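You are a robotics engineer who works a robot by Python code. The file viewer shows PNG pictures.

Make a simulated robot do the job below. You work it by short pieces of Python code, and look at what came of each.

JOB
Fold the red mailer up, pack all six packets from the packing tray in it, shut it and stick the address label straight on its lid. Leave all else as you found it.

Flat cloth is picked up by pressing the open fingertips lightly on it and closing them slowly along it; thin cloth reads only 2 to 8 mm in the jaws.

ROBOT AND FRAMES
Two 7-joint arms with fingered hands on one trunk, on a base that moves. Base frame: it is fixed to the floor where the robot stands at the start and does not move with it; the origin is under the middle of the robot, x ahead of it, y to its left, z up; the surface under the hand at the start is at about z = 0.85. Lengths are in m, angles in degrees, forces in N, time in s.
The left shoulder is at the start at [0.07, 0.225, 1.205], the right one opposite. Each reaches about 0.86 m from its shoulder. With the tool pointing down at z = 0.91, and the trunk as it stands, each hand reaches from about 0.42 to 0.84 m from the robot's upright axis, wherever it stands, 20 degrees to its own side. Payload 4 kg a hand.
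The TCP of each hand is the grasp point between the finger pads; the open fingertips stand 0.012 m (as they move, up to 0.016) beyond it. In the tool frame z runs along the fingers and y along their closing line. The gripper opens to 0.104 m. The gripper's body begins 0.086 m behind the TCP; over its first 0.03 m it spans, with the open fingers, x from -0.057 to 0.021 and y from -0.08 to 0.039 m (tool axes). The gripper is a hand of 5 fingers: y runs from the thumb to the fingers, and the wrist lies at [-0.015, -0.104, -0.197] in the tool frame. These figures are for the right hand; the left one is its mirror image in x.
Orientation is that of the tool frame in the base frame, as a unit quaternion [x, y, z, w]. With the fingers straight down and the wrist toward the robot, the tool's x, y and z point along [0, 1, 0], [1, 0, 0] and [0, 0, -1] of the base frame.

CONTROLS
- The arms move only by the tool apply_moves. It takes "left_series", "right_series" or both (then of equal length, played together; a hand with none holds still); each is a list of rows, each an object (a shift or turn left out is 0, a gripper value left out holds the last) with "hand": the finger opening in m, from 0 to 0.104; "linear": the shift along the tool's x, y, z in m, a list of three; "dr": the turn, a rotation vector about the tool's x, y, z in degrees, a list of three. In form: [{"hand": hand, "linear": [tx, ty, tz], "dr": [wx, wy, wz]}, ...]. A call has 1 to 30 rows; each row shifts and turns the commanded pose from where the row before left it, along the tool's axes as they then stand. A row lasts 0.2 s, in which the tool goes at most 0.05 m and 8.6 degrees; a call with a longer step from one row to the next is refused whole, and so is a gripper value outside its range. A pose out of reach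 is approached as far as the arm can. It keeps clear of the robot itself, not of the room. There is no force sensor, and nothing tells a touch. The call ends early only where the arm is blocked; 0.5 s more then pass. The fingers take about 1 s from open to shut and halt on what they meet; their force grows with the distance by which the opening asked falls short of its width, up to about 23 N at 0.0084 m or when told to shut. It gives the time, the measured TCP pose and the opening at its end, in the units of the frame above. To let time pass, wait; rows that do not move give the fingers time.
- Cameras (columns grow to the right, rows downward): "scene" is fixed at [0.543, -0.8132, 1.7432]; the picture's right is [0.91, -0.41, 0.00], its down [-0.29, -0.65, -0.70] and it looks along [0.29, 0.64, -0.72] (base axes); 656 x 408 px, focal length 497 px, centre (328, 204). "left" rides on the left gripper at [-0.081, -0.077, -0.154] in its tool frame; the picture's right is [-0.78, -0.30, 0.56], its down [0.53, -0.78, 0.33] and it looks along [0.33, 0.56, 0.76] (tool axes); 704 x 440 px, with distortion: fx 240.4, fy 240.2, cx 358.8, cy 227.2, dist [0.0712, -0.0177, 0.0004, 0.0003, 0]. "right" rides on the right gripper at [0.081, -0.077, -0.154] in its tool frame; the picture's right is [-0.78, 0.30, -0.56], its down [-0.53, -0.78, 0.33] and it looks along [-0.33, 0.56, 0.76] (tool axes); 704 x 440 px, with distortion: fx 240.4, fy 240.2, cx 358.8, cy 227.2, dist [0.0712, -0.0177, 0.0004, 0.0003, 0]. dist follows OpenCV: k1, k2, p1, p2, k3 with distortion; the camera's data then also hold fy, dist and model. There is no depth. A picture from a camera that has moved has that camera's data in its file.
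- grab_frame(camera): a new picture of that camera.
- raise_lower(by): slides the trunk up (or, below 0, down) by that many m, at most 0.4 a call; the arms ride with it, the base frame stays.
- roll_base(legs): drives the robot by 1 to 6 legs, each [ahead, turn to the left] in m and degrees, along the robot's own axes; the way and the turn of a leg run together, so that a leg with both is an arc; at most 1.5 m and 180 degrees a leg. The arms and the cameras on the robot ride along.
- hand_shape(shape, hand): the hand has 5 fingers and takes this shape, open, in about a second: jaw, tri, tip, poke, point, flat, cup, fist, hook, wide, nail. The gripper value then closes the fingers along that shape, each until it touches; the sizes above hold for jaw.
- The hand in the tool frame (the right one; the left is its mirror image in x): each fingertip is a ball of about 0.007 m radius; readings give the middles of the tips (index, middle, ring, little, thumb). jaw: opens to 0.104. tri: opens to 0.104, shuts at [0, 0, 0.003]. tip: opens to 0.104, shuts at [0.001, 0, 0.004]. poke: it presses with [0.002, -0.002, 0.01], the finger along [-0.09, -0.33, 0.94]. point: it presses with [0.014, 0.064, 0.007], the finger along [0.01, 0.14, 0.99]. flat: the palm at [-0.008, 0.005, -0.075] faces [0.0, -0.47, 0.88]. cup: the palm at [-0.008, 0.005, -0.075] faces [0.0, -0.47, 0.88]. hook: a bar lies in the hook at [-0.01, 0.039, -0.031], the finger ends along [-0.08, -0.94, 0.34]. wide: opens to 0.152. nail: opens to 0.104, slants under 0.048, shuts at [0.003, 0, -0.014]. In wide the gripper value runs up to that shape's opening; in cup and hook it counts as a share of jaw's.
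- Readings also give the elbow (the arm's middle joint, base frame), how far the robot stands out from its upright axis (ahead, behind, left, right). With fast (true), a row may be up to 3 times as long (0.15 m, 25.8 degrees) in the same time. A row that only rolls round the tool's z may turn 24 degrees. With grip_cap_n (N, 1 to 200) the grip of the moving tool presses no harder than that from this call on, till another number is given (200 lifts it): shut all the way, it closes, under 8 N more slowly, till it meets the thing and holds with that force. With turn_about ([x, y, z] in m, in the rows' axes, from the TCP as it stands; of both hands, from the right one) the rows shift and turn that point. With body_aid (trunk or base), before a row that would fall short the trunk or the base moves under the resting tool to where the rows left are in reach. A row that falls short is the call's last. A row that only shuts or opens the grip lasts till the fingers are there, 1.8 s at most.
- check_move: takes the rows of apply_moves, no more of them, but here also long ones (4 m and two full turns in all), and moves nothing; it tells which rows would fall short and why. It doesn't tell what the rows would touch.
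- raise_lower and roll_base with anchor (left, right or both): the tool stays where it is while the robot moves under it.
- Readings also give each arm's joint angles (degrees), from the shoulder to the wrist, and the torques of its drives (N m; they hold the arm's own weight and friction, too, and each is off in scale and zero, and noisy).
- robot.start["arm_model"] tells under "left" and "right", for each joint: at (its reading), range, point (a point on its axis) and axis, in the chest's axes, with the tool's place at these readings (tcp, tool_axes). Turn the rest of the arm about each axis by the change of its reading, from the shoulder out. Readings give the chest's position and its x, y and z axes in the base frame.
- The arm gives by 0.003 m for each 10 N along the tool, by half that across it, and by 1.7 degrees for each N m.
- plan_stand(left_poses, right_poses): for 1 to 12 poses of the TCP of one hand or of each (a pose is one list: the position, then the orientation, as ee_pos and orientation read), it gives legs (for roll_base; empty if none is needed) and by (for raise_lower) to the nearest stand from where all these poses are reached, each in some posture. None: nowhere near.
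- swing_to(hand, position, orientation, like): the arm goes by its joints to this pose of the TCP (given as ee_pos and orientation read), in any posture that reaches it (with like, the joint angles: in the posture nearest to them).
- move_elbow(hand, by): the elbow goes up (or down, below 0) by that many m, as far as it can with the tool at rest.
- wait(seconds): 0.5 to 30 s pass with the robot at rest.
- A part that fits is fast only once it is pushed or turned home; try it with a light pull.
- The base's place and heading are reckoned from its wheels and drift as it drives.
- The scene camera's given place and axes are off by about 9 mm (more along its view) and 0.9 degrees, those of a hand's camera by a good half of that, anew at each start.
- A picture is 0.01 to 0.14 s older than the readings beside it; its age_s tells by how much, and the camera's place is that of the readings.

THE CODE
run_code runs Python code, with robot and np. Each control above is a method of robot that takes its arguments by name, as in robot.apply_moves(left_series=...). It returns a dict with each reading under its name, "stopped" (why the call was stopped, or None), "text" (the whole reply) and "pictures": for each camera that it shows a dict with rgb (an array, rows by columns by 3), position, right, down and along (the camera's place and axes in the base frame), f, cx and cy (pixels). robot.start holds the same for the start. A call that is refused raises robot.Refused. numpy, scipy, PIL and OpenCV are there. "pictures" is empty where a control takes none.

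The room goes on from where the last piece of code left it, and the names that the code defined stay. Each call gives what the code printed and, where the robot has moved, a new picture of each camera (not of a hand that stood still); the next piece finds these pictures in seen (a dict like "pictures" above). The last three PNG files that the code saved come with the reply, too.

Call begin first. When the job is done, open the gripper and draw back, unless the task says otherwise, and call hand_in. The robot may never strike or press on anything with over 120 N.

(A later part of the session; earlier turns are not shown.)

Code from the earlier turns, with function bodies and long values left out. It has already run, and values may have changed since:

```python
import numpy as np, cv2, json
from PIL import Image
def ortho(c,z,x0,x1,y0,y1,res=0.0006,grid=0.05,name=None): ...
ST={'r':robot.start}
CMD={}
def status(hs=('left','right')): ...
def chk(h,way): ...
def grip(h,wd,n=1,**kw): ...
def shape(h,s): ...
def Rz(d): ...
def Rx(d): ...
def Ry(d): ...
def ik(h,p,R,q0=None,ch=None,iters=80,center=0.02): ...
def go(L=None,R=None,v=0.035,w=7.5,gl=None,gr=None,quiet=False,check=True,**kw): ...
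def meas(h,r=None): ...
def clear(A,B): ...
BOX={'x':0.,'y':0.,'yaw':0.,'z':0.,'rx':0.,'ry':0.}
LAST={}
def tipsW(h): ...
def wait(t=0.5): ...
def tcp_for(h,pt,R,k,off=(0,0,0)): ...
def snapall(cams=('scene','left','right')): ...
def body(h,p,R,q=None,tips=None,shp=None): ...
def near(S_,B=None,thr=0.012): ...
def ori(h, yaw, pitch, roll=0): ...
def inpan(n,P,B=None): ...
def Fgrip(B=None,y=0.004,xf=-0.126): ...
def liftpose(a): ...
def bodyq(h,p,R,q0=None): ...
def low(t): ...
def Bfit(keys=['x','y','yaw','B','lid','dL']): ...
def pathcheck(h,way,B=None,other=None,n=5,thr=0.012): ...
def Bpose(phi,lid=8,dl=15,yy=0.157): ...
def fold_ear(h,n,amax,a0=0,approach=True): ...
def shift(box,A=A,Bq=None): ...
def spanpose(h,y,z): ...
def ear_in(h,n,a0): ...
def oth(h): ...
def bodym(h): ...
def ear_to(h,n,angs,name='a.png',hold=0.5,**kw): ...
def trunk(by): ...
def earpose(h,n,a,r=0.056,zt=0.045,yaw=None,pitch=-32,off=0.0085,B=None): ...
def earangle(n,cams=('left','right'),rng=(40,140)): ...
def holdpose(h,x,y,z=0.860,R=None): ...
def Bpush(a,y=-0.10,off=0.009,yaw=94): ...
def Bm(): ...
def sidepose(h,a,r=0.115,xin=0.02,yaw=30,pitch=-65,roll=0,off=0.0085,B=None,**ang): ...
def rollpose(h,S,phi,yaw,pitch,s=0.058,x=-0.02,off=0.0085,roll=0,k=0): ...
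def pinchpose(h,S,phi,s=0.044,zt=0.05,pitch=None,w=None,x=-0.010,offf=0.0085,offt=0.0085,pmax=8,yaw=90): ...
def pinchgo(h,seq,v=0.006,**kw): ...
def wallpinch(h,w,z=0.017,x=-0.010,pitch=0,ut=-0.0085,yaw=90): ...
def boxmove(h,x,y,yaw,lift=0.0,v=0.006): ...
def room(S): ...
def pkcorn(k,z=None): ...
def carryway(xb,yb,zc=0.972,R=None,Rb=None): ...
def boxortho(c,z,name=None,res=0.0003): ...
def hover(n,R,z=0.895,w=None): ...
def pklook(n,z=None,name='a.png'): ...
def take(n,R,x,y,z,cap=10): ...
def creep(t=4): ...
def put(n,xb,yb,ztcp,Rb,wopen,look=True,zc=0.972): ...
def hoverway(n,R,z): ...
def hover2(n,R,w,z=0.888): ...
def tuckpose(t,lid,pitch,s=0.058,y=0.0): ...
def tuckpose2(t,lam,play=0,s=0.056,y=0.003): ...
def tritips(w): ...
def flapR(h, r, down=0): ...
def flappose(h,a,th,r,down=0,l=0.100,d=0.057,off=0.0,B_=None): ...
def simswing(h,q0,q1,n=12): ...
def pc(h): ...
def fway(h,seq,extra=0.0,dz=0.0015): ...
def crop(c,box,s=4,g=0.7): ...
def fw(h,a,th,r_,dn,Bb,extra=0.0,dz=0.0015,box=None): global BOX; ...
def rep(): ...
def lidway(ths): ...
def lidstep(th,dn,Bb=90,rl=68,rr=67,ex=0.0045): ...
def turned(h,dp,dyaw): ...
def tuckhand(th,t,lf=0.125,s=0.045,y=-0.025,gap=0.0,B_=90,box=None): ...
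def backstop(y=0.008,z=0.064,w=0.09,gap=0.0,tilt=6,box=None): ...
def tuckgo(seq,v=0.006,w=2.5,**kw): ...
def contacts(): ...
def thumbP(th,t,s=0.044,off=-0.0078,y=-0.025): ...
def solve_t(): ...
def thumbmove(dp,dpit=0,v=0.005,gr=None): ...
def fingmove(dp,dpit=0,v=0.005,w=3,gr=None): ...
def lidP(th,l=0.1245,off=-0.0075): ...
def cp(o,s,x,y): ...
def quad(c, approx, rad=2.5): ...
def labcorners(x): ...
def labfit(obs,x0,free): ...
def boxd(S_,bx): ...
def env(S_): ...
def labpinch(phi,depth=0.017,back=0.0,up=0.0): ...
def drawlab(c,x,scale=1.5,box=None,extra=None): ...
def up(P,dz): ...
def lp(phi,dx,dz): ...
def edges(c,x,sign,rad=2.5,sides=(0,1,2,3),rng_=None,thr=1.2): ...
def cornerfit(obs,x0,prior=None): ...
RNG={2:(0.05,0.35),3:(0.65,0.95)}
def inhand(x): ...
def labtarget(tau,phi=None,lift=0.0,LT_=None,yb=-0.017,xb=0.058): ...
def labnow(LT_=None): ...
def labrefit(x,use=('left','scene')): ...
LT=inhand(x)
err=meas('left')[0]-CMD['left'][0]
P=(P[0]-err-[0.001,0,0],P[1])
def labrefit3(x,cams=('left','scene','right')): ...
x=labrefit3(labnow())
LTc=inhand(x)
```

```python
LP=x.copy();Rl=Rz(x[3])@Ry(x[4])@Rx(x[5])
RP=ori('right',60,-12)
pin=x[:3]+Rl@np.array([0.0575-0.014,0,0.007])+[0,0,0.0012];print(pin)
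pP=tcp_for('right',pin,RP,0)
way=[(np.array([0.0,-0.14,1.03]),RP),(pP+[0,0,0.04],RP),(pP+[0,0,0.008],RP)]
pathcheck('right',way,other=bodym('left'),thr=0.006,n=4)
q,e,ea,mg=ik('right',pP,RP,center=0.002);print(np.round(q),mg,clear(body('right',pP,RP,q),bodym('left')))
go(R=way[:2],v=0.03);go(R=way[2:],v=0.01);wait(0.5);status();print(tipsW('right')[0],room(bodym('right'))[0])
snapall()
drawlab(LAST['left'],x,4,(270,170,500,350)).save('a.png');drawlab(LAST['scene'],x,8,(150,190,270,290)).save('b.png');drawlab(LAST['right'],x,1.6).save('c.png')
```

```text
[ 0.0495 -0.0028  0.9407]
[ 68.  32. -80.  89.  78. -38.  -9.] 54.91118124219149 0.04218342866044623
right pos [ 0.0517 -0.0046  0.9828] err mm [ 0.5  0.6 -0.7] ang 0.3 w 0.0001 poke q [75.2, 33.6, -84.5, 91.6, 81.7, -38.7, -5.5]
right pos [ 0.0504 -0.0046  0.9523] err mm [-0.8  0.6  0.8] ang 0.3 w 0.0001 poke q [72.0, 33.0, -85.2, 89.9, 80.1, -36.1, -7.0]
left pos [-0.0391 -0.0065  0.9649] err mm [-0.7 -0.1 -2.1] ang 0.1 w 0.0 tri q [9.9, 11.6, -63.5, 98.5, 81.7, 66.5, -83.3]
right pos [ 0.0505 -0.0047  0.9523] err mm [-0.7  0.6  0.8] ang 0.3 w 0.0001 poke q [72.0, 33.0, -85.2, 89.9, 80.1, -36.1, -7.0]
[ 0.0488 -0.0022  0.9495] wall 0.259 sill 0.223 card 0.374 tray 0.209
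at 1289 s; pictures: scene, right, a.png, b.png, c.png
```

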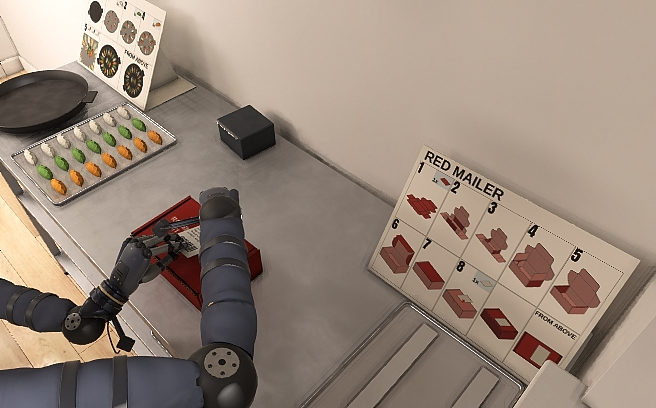

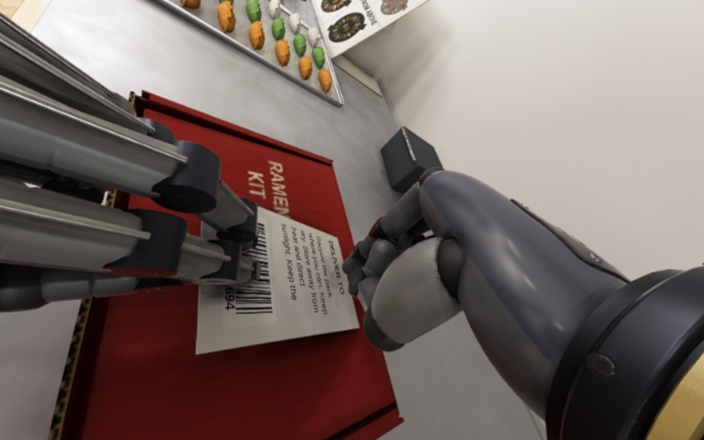

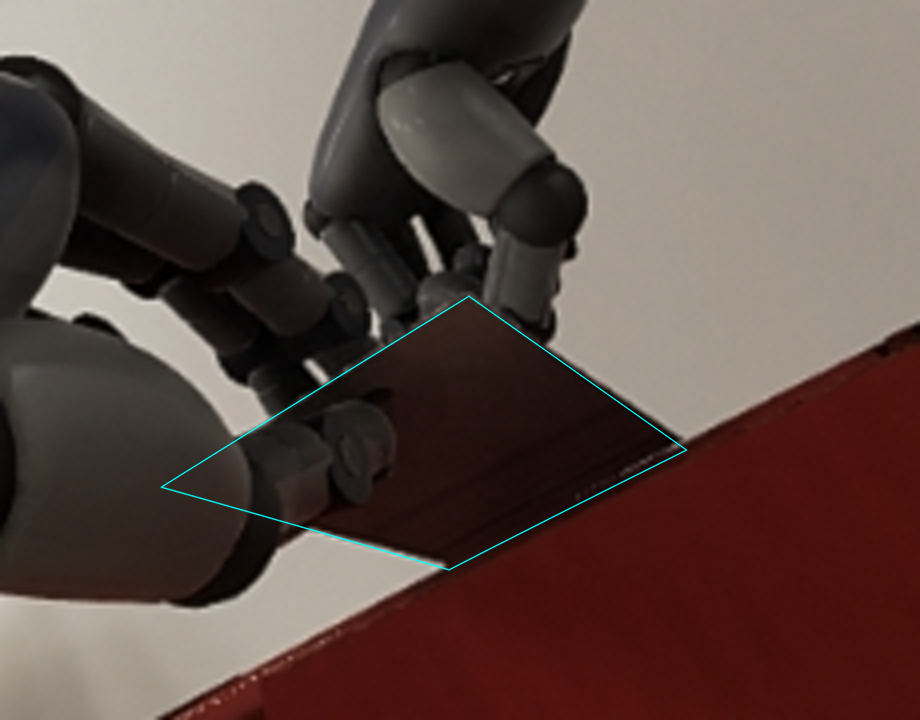

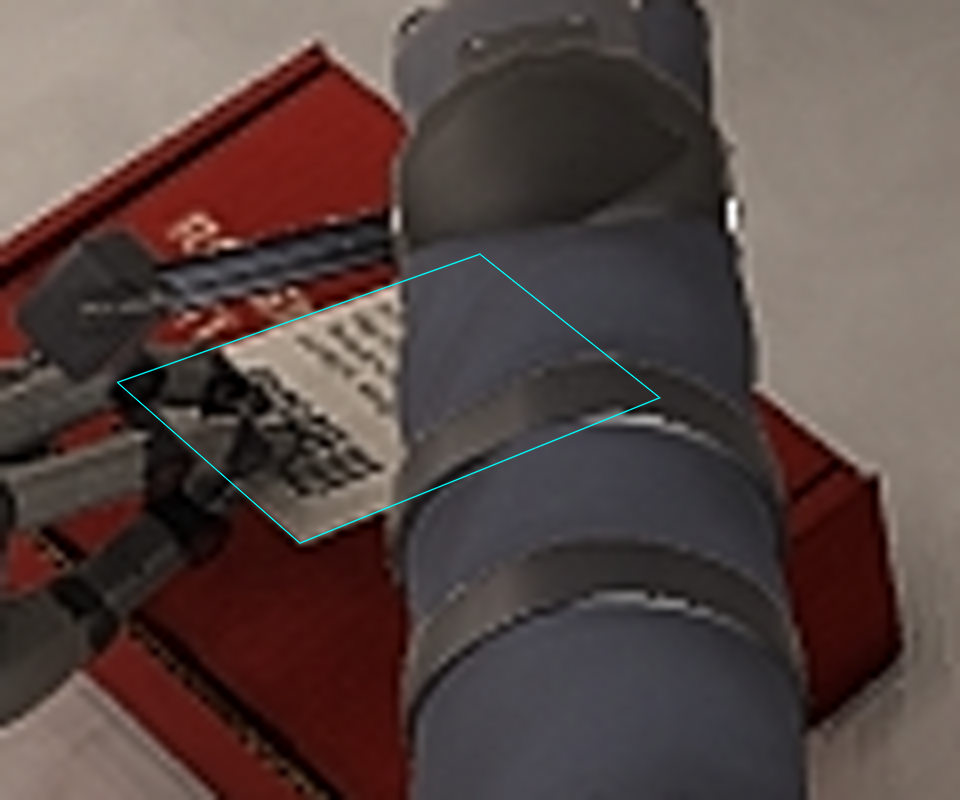

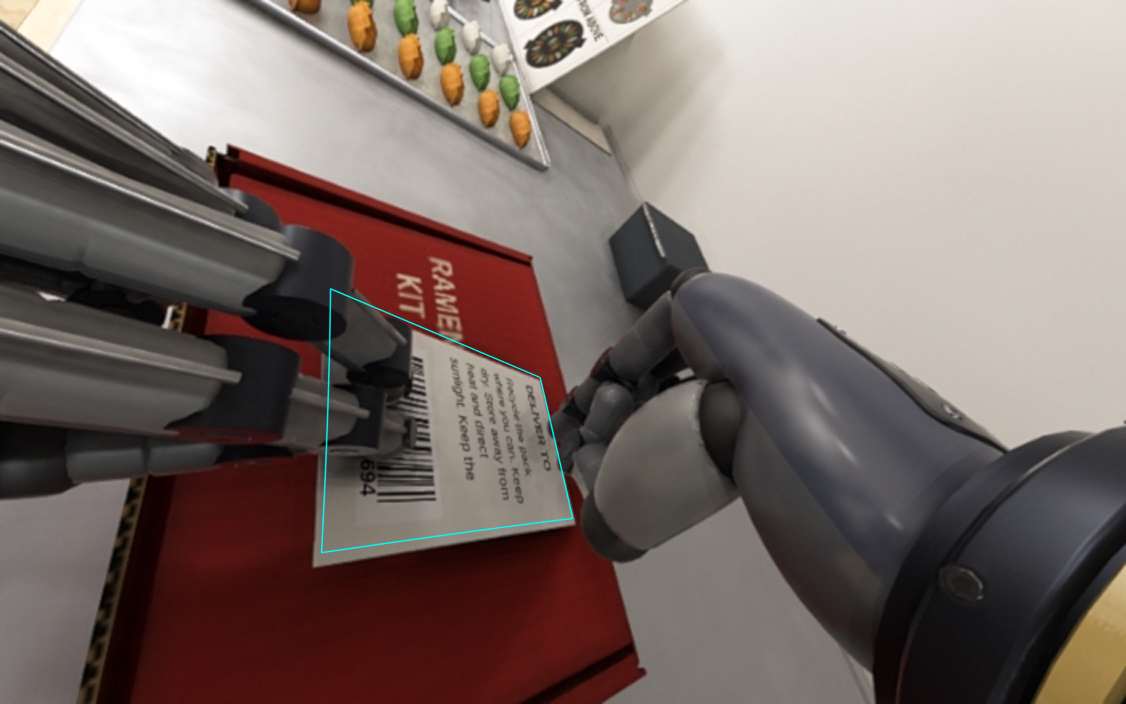

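```python
Image.fromarray(ortho(LAST['right'],0.929,-0.09,0.10,-0.12,0.14,0.0003,0.02)).save('c.png')
for dz in (0.003,0.001,-0.0005,-0.002):
    go(R=(pP+[0.0005,0,dz],RP),v=0.003,quiet=True,check=False);wait(0.5)
    print(dz,np.round((meas('right')[0]-CMD['right'][0])*1000,1),tipsW('right')[0],ST['r']['right_fingertips'][0],ST['r']['right_joint torques'],'| L',np.round((meas('left')[0]-CMD['left'][0])*1000,1))
snapall()
drawlab(LAST['left'],x,4,(270,170,500,350)).save('a.png');drawlab(LAST['right'],x,4,(180,170,430,370)).save('b.png')
```

```text
0.003 [ 1.6 -0.6  0.3] [ 0.0516 -0.0034  0.944 ] [0.0027, 0.0007, 0.003] [17.42, -0.36, 7.32, 0.62, -0.06, 0.69, -0.1] | L [-0.7 -0.1 -2.1]
0.001 [ 1.  -0.4  0.9] [ 0.051  -0.0032  0.9426] [0.0027, 0.0007, 0.003] [16.94, -0.28, 7.34, 0.33, -0.05, 0.7, -0.1] | L [-0.7 -0.1 -2.1]
-0.0005 [ 0.1 -1.4 -0.4] [ 0.0501 -0.0042  0.9398] [0.0027, 0.0007, 0.003] [17.13, -0.46, 7.06, 0.67, -0.03, 0.63, -0.07] | L [-0.7 -0.1 -2.1]
-0.002 [-1.1  0.1  1.4] [ 0.0489 -0.0027  0.9401] [0.0027, 0.0007, 0.003] [15.22, -0.54, 5.89, 0.87, 0.1, 0.35, -0.06] | L [ 0.1  0.1 -2.2]
at 1293 s; pictures: scene, right, c.png, a.png, b.png
```

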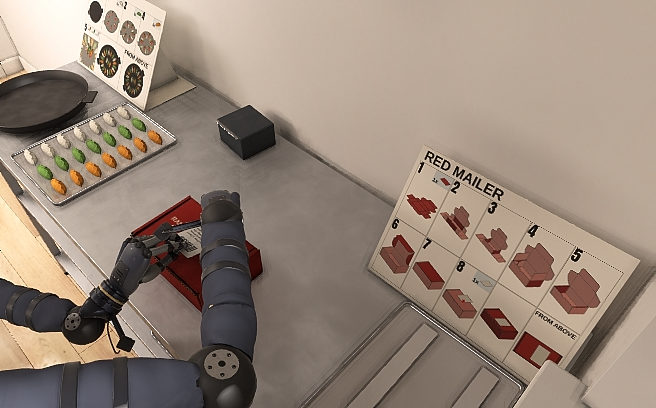

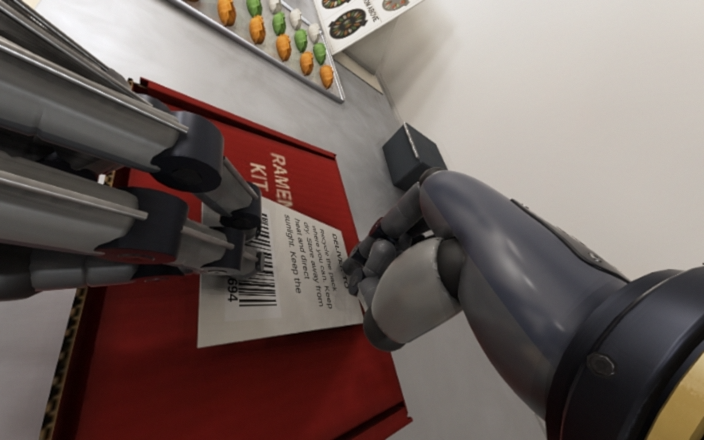

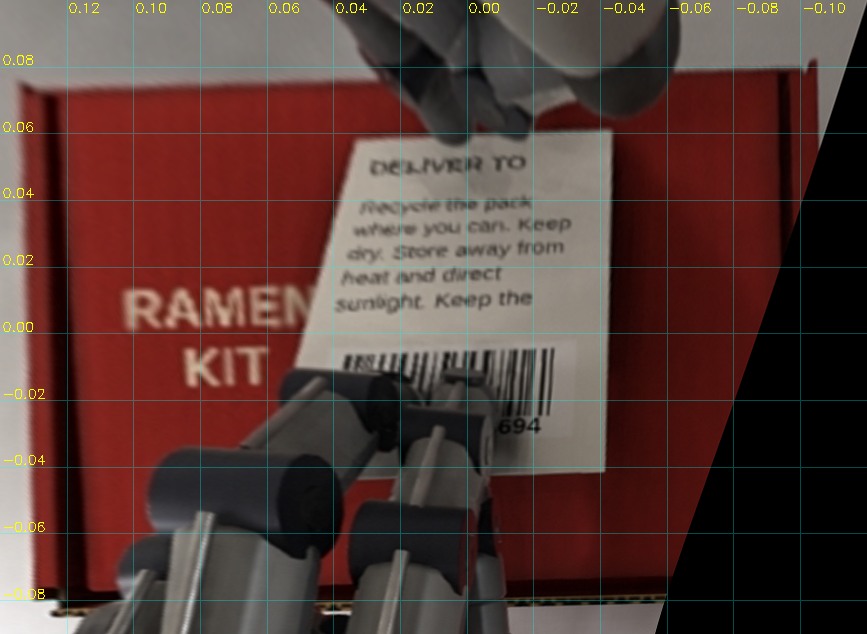

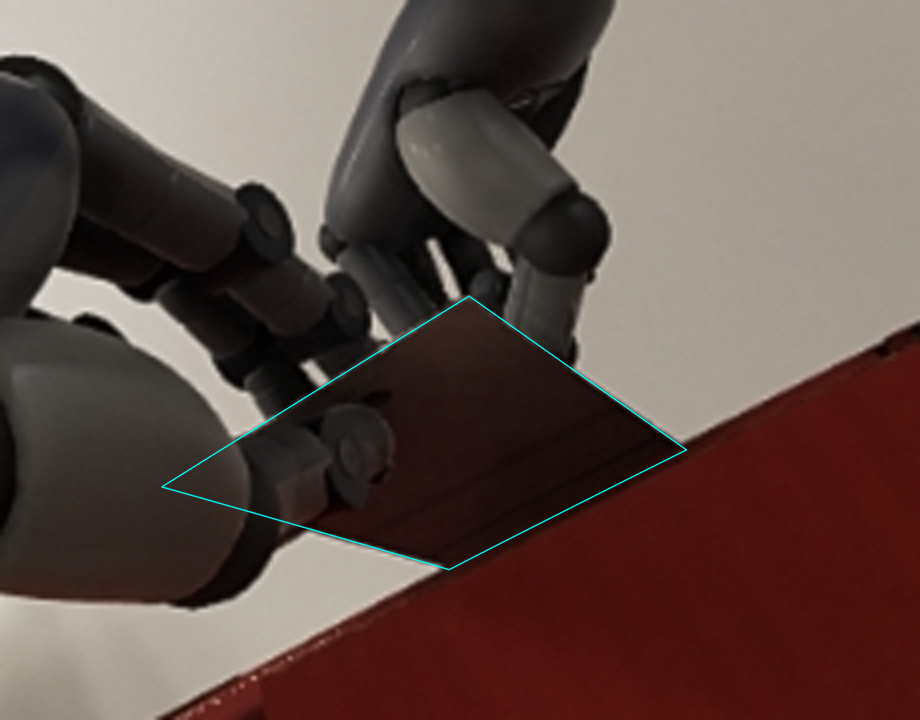

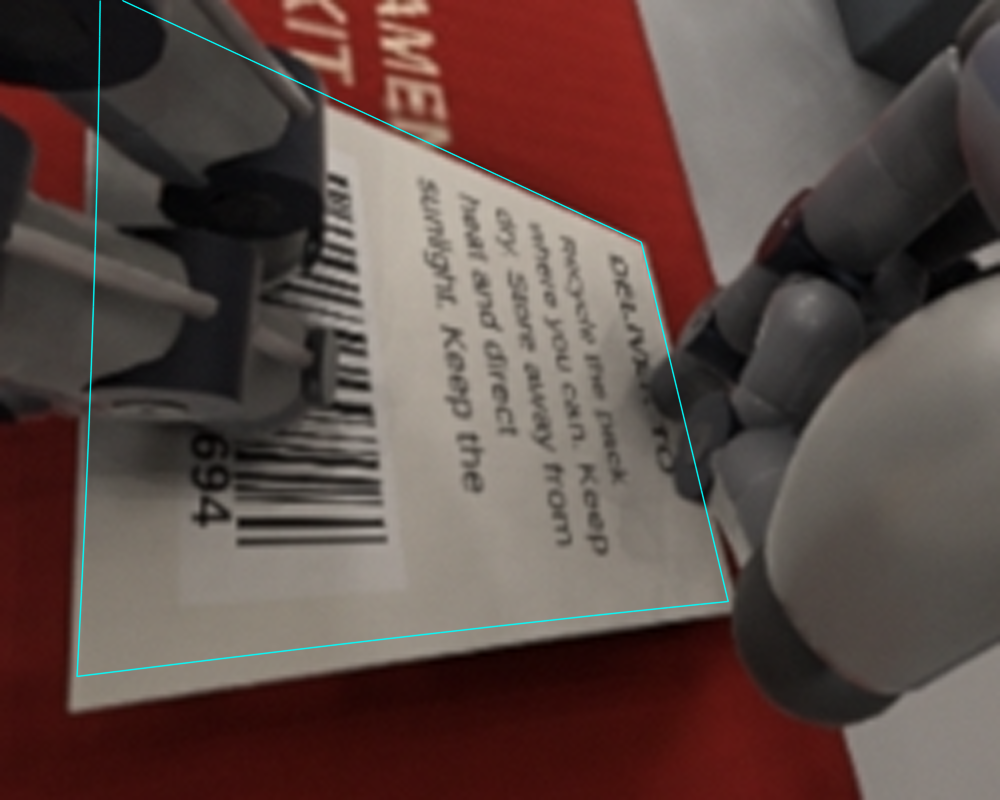

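```python
pr,_=CMD['right'];go(R=(pr+[0,0,-0.0007],RP),v=0.003,quiet=True,check=False)
grip('left',0.005);grip('left',0.009);wait(0.5);print(ST['r']['left_fingertips'],near(bodym('left'),None,0.012))
snapall();B1=dict(LAST)
p,R=CMD['left'];pr,_=CMD['right']
go(L=[(p+[-0.012,-0.0003,0],R),(p+[-0.022,-0.0006,0],R)],R=[(pr+[0,0,-0.0006],RP),(pr+[0,0,-0.0018],RP)],v=0.004,check=False);wait(0.5)
snapall()
drawlab(B1['right'],x,4,(180,170,430,370)).save('a.png');drawlab(LAST['right'],x,4,(180,170,430,370)).save('b.png');drawlab(LAST['left'],x,4,(270,170,500,350)).save('c.png')
```

```text
[[-0.0087, 0.0112, 0.0038], [0.0087, 0.0111, 0.0039], [0.0254, -0.0049, -0.0638], [0.037, -0.0053, -0.069], [-0.0002, -0.0102, 0.0027]] ['F 7#67', 'lid 10#69', 'tuck 11#69']
left pos [-0.0606 -0.0052  0.9662] err mm [-0.2  1.8 -0.8] ang 0.2 w 0.0076 tri q [7.4, 12.3, -64.6, 101.0, 80.0, 67.6, -84.4]
right pos [ 0.0518 -0.0071  0.9396] err mm [ 0.1 -1.8  0.6] ang 0.2 w 0.0001 poke q [70.8, 32.7, -85.3, 88.9, 80.1, -35.1, -8.3]
at 1298 s; pictures: scene, left, a.png, b.png, c.png
```

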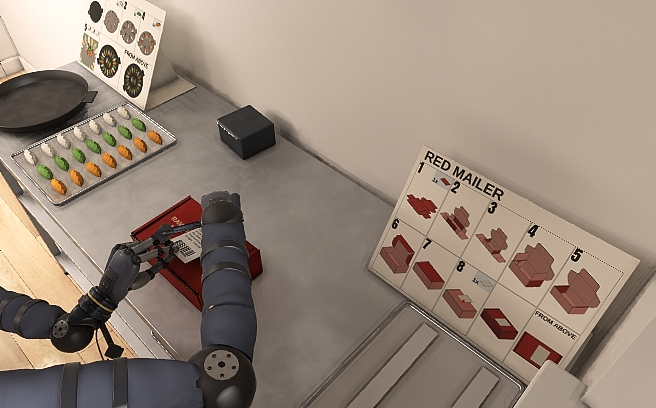

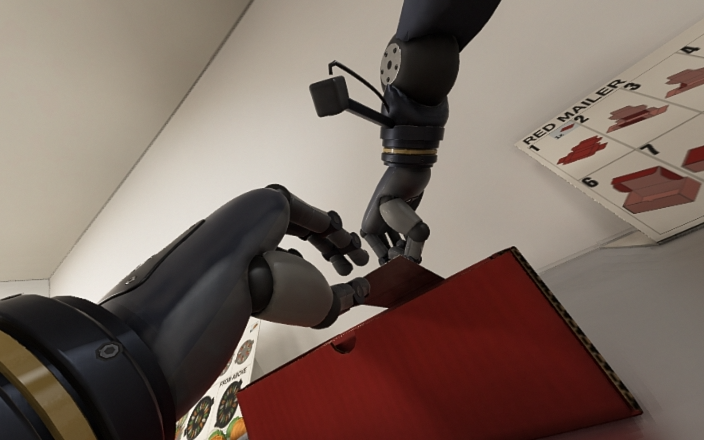

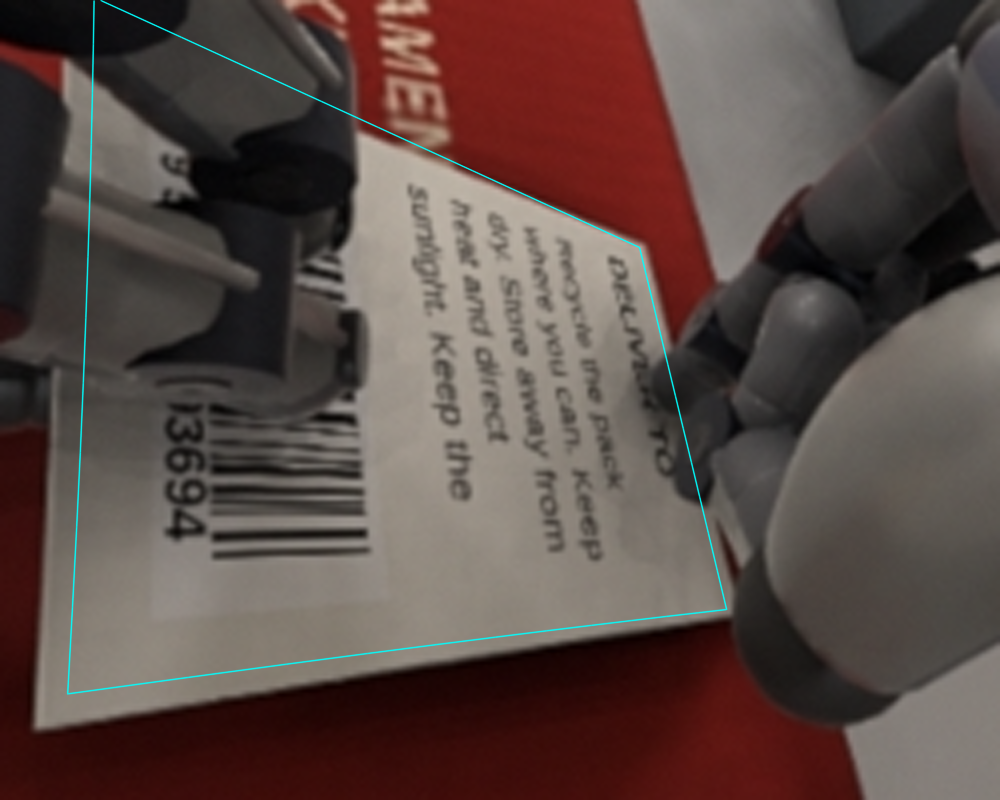

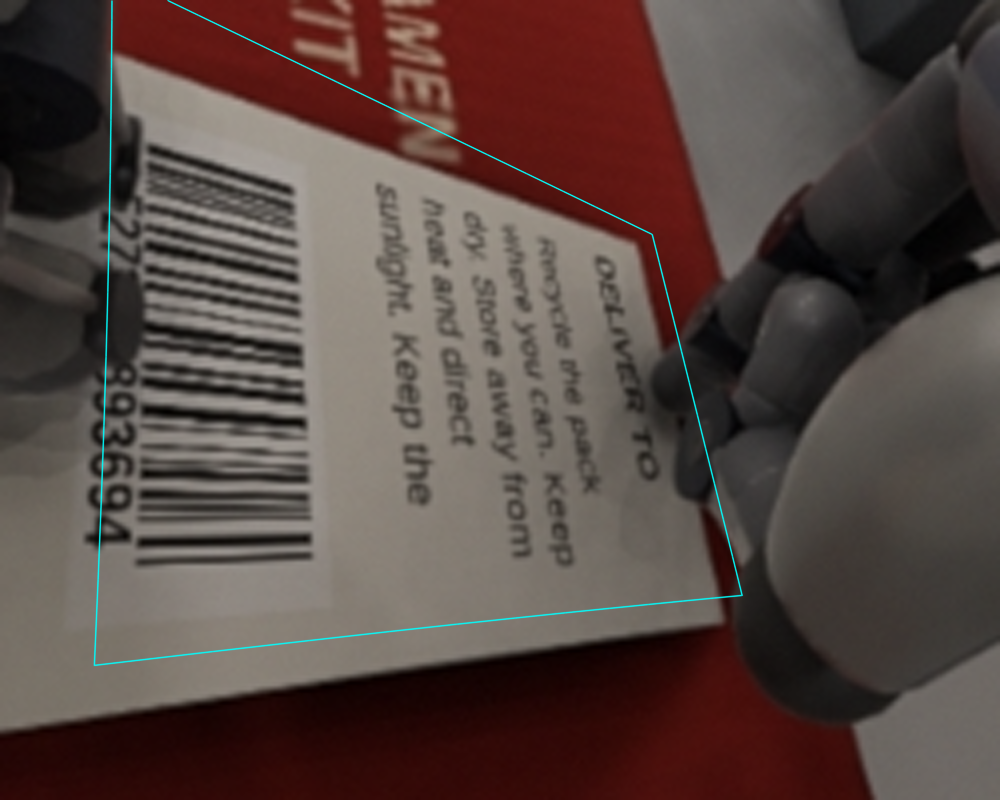

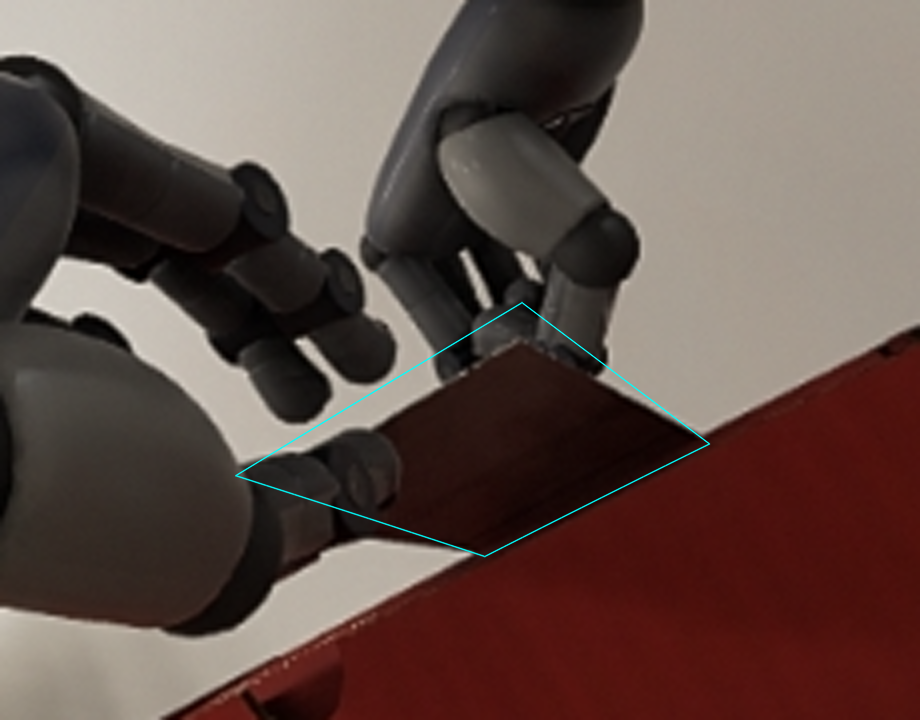

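```python
pr,_=CMD['right'];go(R=(pr+[0,0,-0.0012],RP),v=0.003,quiet=True,check=False);wait(0.5)
print(np.round((meas('right')[0]-CMD['right'][0])*1000,1),tipsW('right')[0],ST['r']['right_joint torques'])
p,R=CMD['left'];pr,_=CMD['right']
go(L=[(p+[-0.008,-0.0002,0],R),(p+[-0.018,-0.0005,0.001],R)],R=[(pr+[0,0,-0.0003],RP),(pr+[0,0,-0.0005],RP)],v=0.004,check=False);wait(0.5)
print(np.round((meas('right')[0]-CMD['right'][0])*1000,1),tipsW('right')[0],ST['r']['right_joint torques'])
snapall()
Image.fromarray(ortho(LAST['right'],0.929,-0.09,0.10,-0.12,0.14,0.0003,0.02)).save('a.png');drawlab(LAST['left'],x,4,(270,170,500,350)).save('c.png')
```

```text
[0.4 0.1 3.7] [ 0.0519 -0.0013  0.9374] [15.08, 0.55, 5.71, 0.27, -0.1, 0.11, -0.16]
left pos [-0.0791 -0.0069  0.9662] err mm [-0.7  0.5 -1.8] ang 0.1 w 0.0089 tri q [6.0, 13.0, -66.4, 102.5, 78.9, 69.5, -85.1]
right pos [ 0.0524 -0.0047  0.9411] err mm [0.7 0.6 3.8] ang 0.3 w 0.0001 poke q [70.5, 32.6, -85.4, 88.7, 79.8, -34.8, -8.2]
[0.2 0.3 2.7] [ 0.0502 -0.0043  0.9365] [14.99, 0.31, 5.29, 0.09, -0.12, 0.09, -0.19]
at 1301 s; pictures: scene, left, a.png, c.png
```

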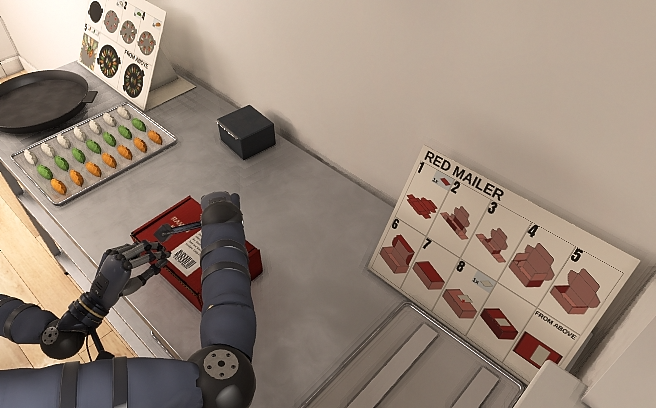

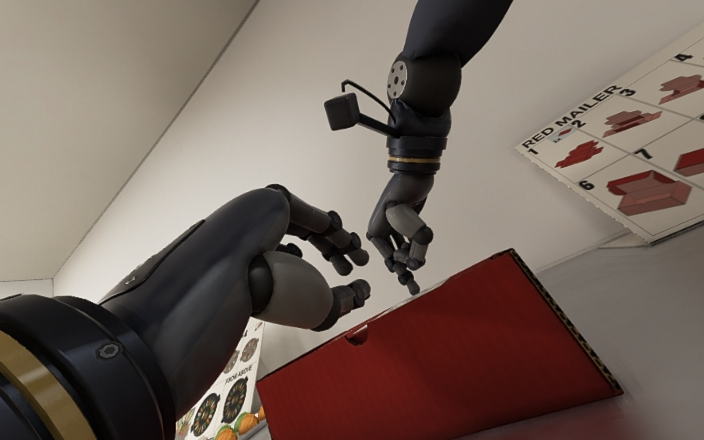

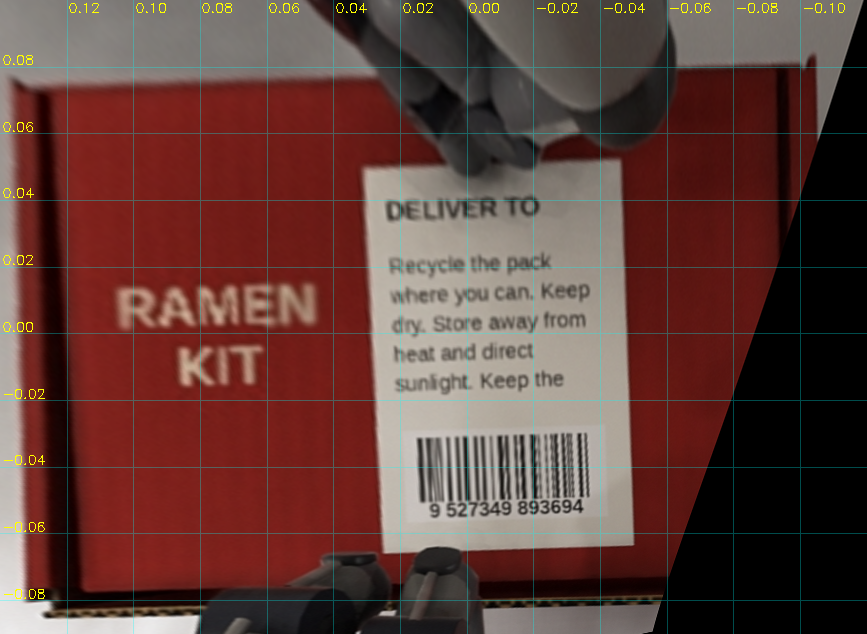

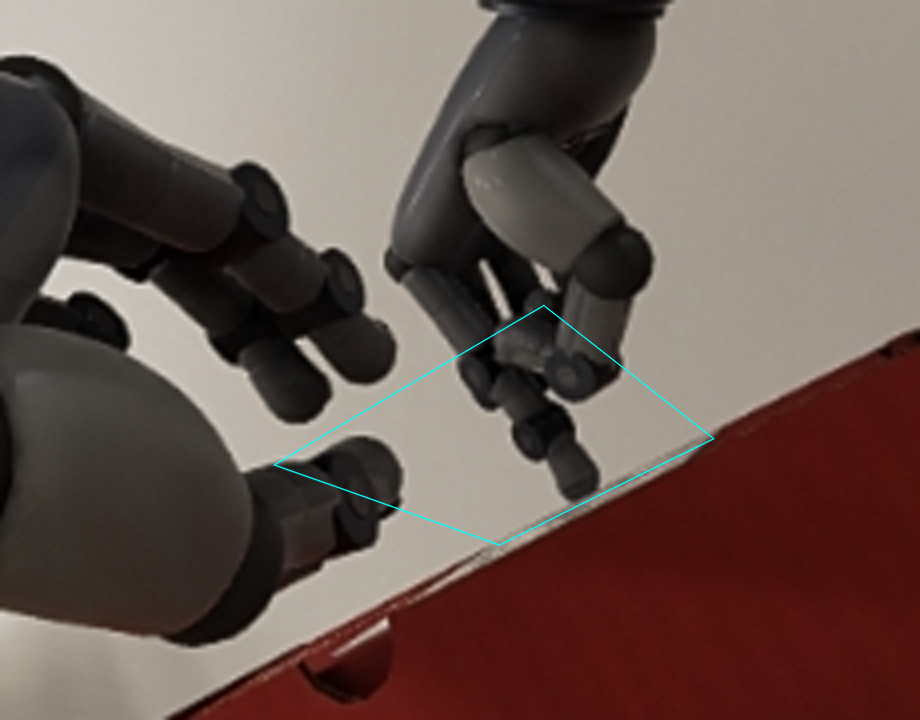

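```python
pr,_=CMD['right'];go(R=(pr+[0,0,0.012],RP),v=0.005,quiet=True,check=False)
p,R=CMD['left']
wl=[(p+[-0.02,0.01,0.02],R),(np.array([-0.10,0.13,1.03]),ori('left',20,-55)),(np.array([-0.09,0.25,1.06]),ori('left',55,-25))]
pathcheck('left',wl,other=bodym('right'),thr=0.008,n=4)
go(L=wl,v=0.025,w=5)
go(R=(pr+[0.0,-0.01,0.06],RP),v=0.02)
snapall()
Image.fromarray(ortho(LAST['right'],0.9285,-0.10,0.10,-0.13,0.15,0.0003,0.02)).save('a.png');Image.fromarray(ortho(LAST['left'],0.9285,-0.10,0.10,-0.13,0.15,0.0003,0.02)).save('b.png')
```

```text
t1.0 [-0.1   0.13  1.03] ik 0.000 1 [] 0.160
  t0.2 [-0.098  0.16   1.038] ik 0.004 0 [] 0.181
  t0.8 [-0.092  0.22   1.052] ik 0.000 1 [] 0.224
  t1.0 [-0.09  0.25  1.06] ik 0.000 3 [] 0.248
left pos [-0.0916  0.2517  1.059 ] err mm [-1.6  1.7 -1. ] ang 0.2 w 0.0089 tri q [-7.8, 102.6, -10.3, 125.4, 156.5, -18.1, -74.4]
right pos [ 0.0537 -0.014   0.9977] err mm [2.1 1.3 0.4] ang 0.2 w 0.0001 poke q [76.1, 35.1, -83.4, 92.3, 83.7, -40.1, -7.0]
at 1308 s; pictures: scene, right, left, a.png, b.png
```

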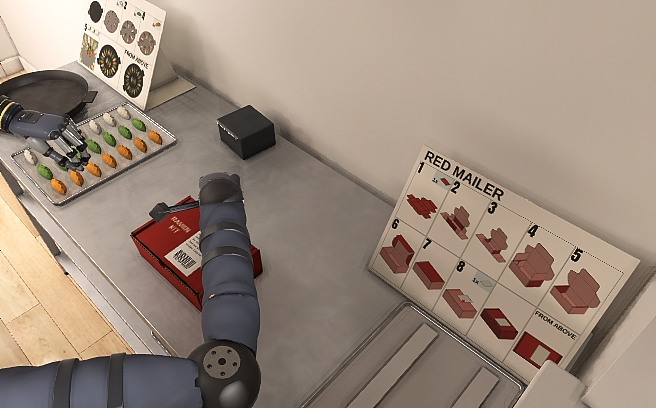

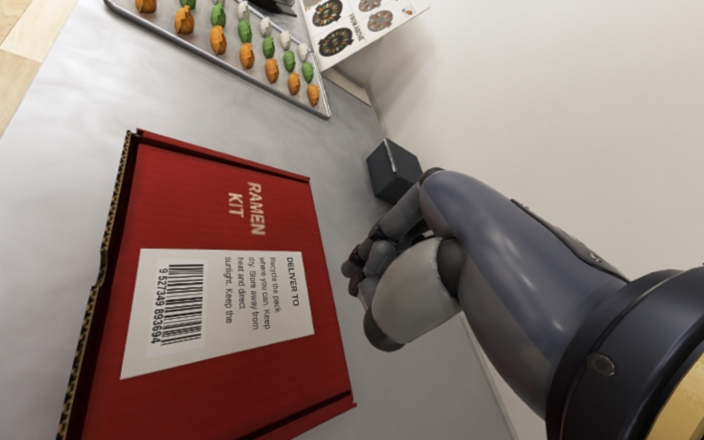

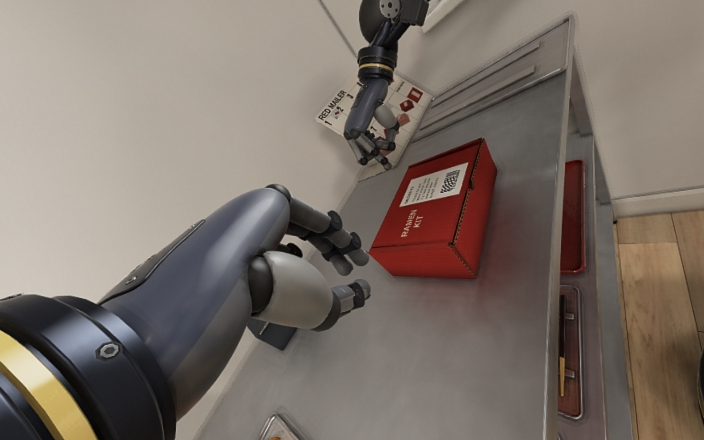

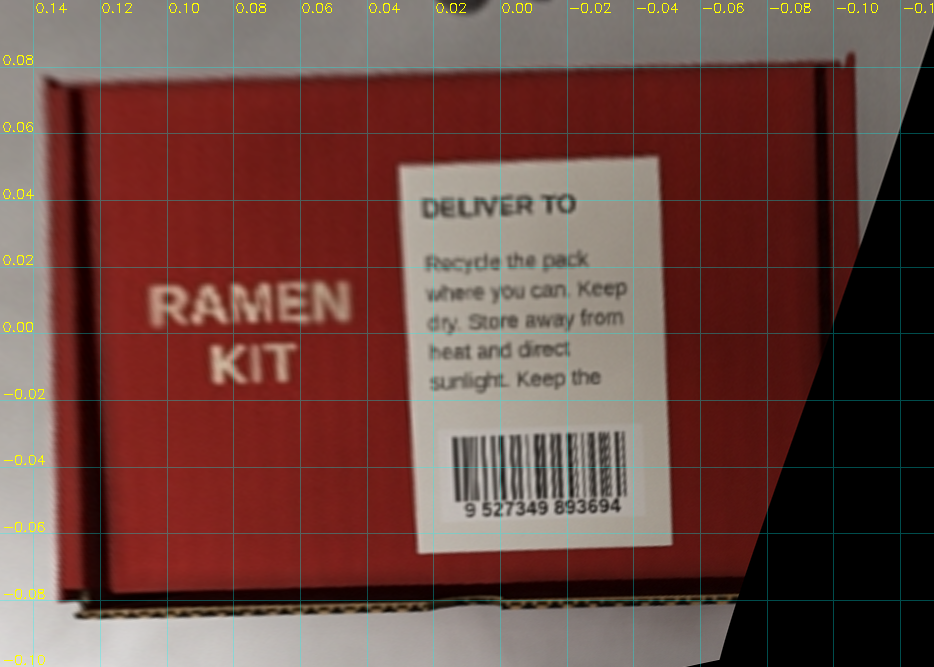

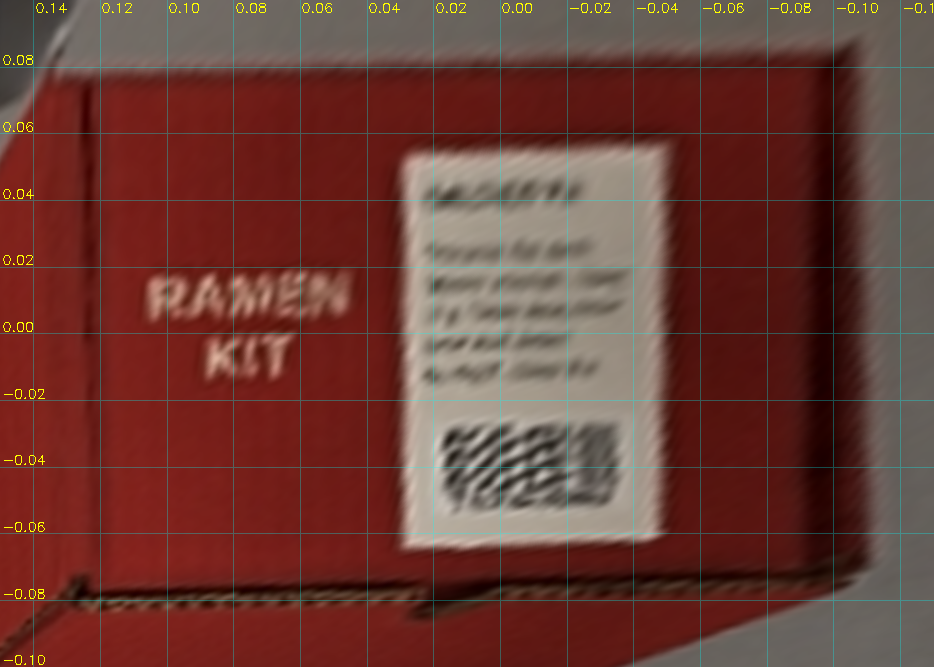

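```python
grip('left',0.09,grip_cap_n=200)
pb,Rb=backstop(gap=0.0012,w=0.09,y=0.012)
RP2=ori('right',25,-15)
LCEN=np.array([-0.0068,-0.0095,0.9287])
pD=tcp_for('right',LCEN+[0.012,0,0.007],RP2,0)
qr,e,ea,mg=ik('right',pD,RP2,center=0.002);SR_=body('right',pD,RP2,qr);print(np.round(qr),mg)
ql,e,ea,mg=ik('left',pb,Rb,q0=[67,13,-67,49,96,-70,-55]);print(clear(SR_,body('left',pb,Rb,ql)))
wl=[(np.array([0.03,0.24,1.04]),ori('left',70,-15)),(np.array([0.125,0.17,1.0]),ori('left',80,-10)),(pb+[0.025,0,0.045],Rb),(pb+[0.012,0,0.001],Rb),(pb+[0,0,0.001],Rb)]
chk('left',wl)
go(R=[(pD+[0,0,0.04],RP2)],v=0.025)
pathcheck('left',wl[:4],other=bodym('right'),thr=0.008,n=4)
```

```text
[ 58.  33. -80. 112.  20. -61.  60.] 32.18729076567874
0.044172382587795204
every row is in reach
left fingertips at the last pose, as now bent (base frame): [[0.669, -0.067, 0.914], [0.685, -0.058, 0.912], [0.676, 0.003, 0.97], [0.686, 0.01, 0.975], [0.626, 0.028, 0.914]]
right pos [ 0.01   -0.0101  0.9781] err mm [2.  0.9 0.1] ang 0.3 w 0.0001 poke q [65.0, 34.3, -80.7, 114.3, 25.5, -63.0, 61.3]
  t0.8 [0.    0.242 1.045] ik 0.000 3 [] 0.175
  t1.0 [0.03 0.24 1.04] ik 0.000 2 [] 0.173
  t0.2 [0.054 0.222 1.03 ] ik 0.023 0 [] 0.161
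  t0.5 [0.078 0.205 1.02 ] ik 0.059 0 [] 0.153
  t0.8 [0.101 0.188 1.01 ] ik 0.094 0 [] 0.146
  t1.0 [0.125 0.17  1.   ] ik 0.132 0 [] 0.142
  t0.2 [0.123 0.135 0.991] ik 0.149 0 [] 0.115
  t0.5 [0.121 0.099 0.982] ik 0.174 0 [] 0.091
  t0.8 [0.119 0.064 0.972] ik 0.202 0 [] 0.074
  t1.0 [0.117 0.029 0.963] ik 0.234 0 [] 0.067
  t0.2 [0.114 0.029 0.952] ik 0.238 0 [] 0.064
  t0.5 [0.111 0.029 0.941] ik 0.242 0 [] 0.061
  t0.8 [0.107 0.029 0.93 ] ik 0.246 0 [] 0.059
  t1.0 [0.104 0.029 0.919] ik 0.251 0 [] 0.057
at 1310 s; pictures: scene, right, left
```

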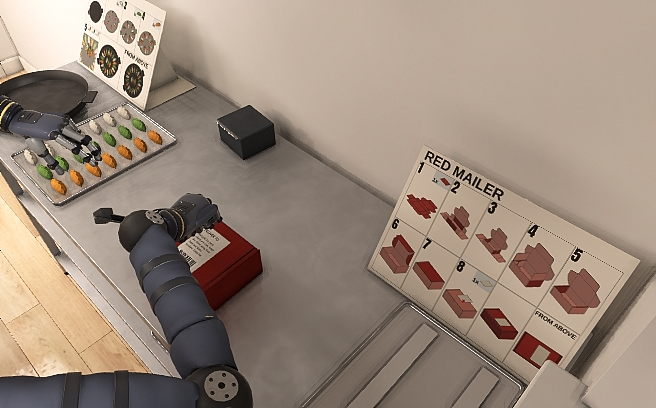

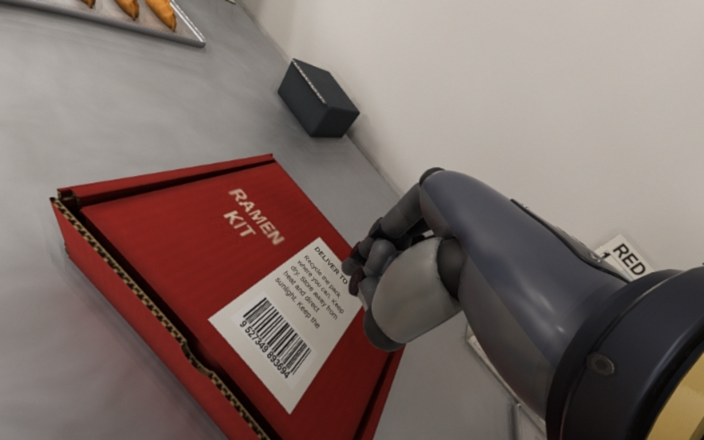

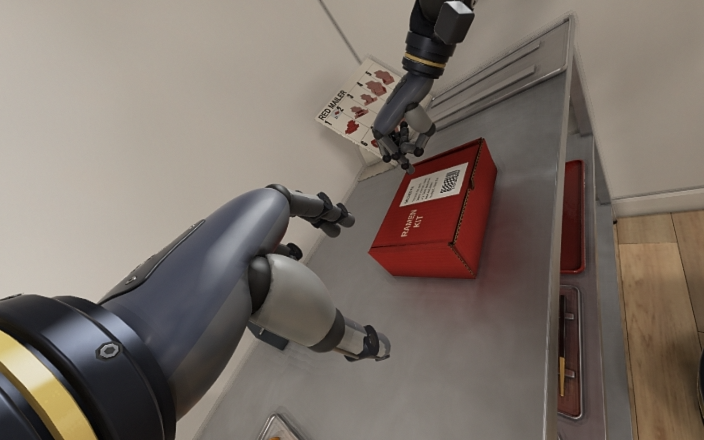

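```python
go(L=wl[:2],v=0.025,w=5)
go(L=wl[2:4],v=0.02,w=5);print(clear(bodym('left'),bodym('right')))
go(L=wl[4:],v=0.008);wait(0.5);print(near(bodym('left'),None,0.006))
snapall()
def labflat(cam='right',x0=None):
    c=LAST[cam] if isinstance(cam,str) else cam
    x=np.array(x0 if x0 is not None else [LCEN[0],LCEN[1],0.9285,2,-0.8,0,0.115,0.076])
    return x
def labrel(c,name=None):
    # label and lid print positions on an ortho picture
    res=0.0003;im=ortho(c,0.9285,-0.10,0.10,-0.13,0.15,res,0)
    if name: Image.fromarray(im).save(name)
    return im
O0=labrel(LAST['right'],'a.png');S0=LAST['scene'];L0=LAST['left']
```

```text
left pos [0.1233 0.1701 0.9987] err mm [-1.7  0.1 -1.3] ang 0.3 w 0.0903 tri q [62.5, 27.7, -42.6, 56.1, 92.8, -80.1, -64.3]
left pos [0.1032 0.0302 0.9175] err mm [-1.   1.6 -1.6] ang 0.1 w 0.0903 tri q [64.4, 8.6, -52.7, 43.5, 83.7, -76.3, -58.5]
0.05693753744034621
left pos [0.0918 0.0299 0.9169] err mm [-0.4  1.3 -2.2] ang 0.1 w 0.0903 tri q [62.4, 10.8, -52.8, 49.6, 83.0, -76.2, -55.2]
['B 0#72', 'lid 1#34']
at 1318 s; pictures: scene, left, a.png
```

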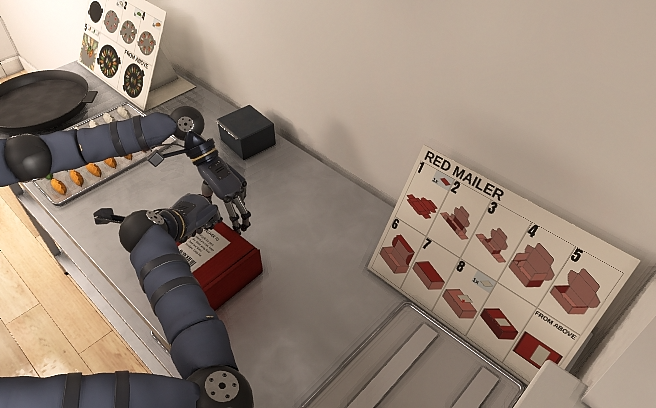

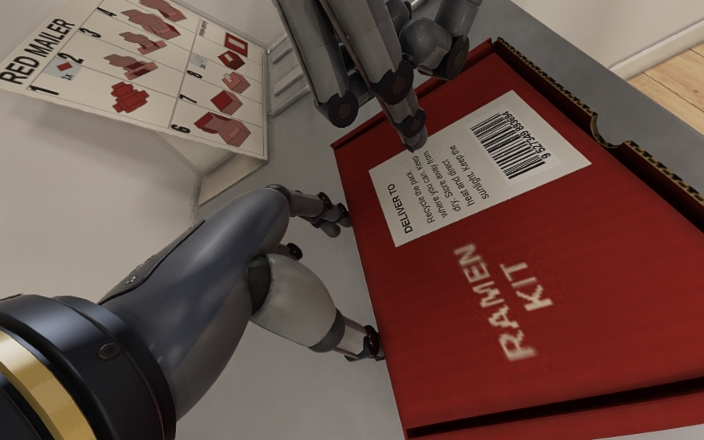

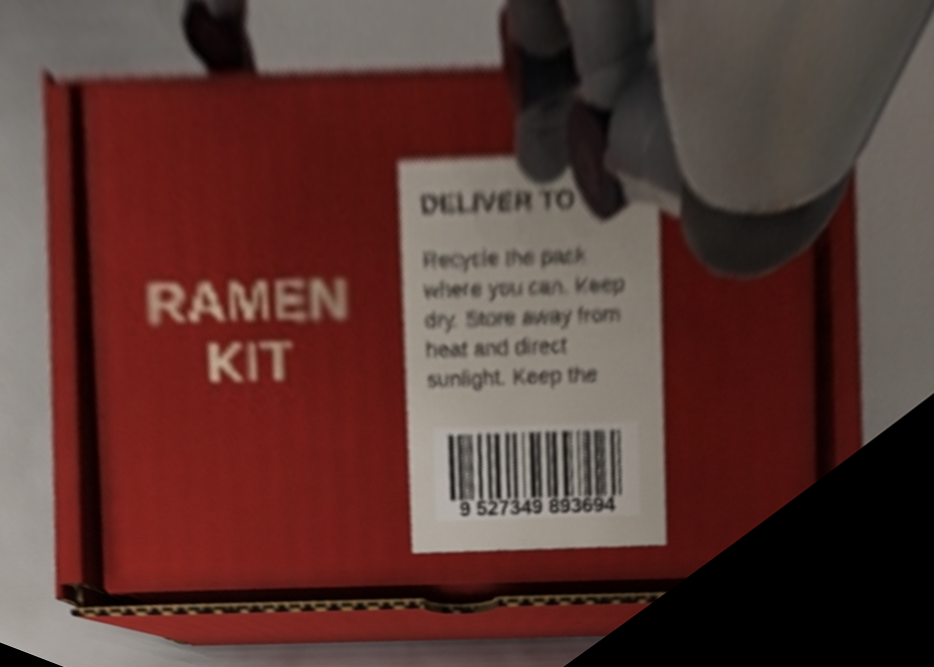

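```python
def oL(c): return ortho(c,0.9285,-0.10,0.10,-0.13,0.15,0.0003,0).astype(np.float32).mean(2).astype(np.float32)
def mv(A,B,box,m=45):
    x0,y0,x1,y1=box;T=A[y0:y1,x0:x1];S=B[y0-m:y1+m,x0-m:x1+m];r=cv2.matchTemplate(S,T,cv2.TM_CCOEFF_NORMED);j,i=np.unravel_index(r.argmax(),r.shape)
    return np.array([-(j-m),-(i-m)])*0.3,round(float(r.max()),2)
def labshift(c0,c1):
    A,B=oL(c0),oL(c1)
    pr=mv(A,B,(135,265,360,400));a=mv(A,B,(380,500,470,575));b=mv(A,B,(610,490,690,570));c=mv(A,B,(380,135,470,225))
    print('print (x,y mm)',pr,'| label corners rel. print',a[0]-pr[0],b[0]-pr[0],c[0]-pr[0],a[1],b[1],c[1])
go(R=(pD+[0,0,0.004],RP2),v=0.012,quiet=True);wait(0.5)
for dz in (0.001,-0.0003,-0.0015):
    go(R=(pD+[0,0,dz],RP2),v=0.003,quiet=True,check=False);wait(0.5)
    print(dz,np.round((meas('right')[0]-CMD['right'][0])*1000,1),tipsW('right')[0],ST['r']['right_joint torques'])
snapall();labshift(L0,LAST['left'])
go(R=(pD+[0.005,0.0002,-0.0015],RP2),v=0.002,quiet=True,check=False);wait(0.5)
print(np.round((meas('right')[0]-CMD['right'][0])*1000,1),tipsW('right')[0],ST['r']['right_joint torques'])
snapall();labshift(L0,LAST['left'])
Image.fromarray(oL(LAST['left']).astype(np.uint8)).save('a.png')
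```

```text
0.001 [1.6 0.2 0.8] [ 0.0096 -0.0076  0.9368] [14.11, -0.09, 6.42, 1.53, -0.81, 0.23, -0.12]
-0.0003 [ 1.5 -1.2  0.1] [ 0.01   -0.01    0.9357] [12.8, -0.33, 5.05, 0.96, -0.46, -0.03, -0.18]
-0.0015 [ 1.8 -1.1  1.5] [ 0.0102 -0.0099  0.9359] [11.76, 0.05, 3.94, 0.48, -0.19, -0.09, -0.16]
print (x,y mm) (array([0., 0.]), 1.0) | label corners rel. print [0. 0.] [0. 0.] [0. 0.] 1.0 1.0 0.99
[-0.7  1.   2. ] [ 0.0099 -0.0071  0.9356] [12.69, 0.86, 4.3, 0.47, -0.4, -0.13, -0.17]
print (x,y mm) (array([-0.3, -0.6]), 1.0) | label corners rel. print [0. 0.] [0.3 0. ] [0. 0.] 1.0 1.0 0.99
at 1325 s; pictures: scene, right, a.png
```

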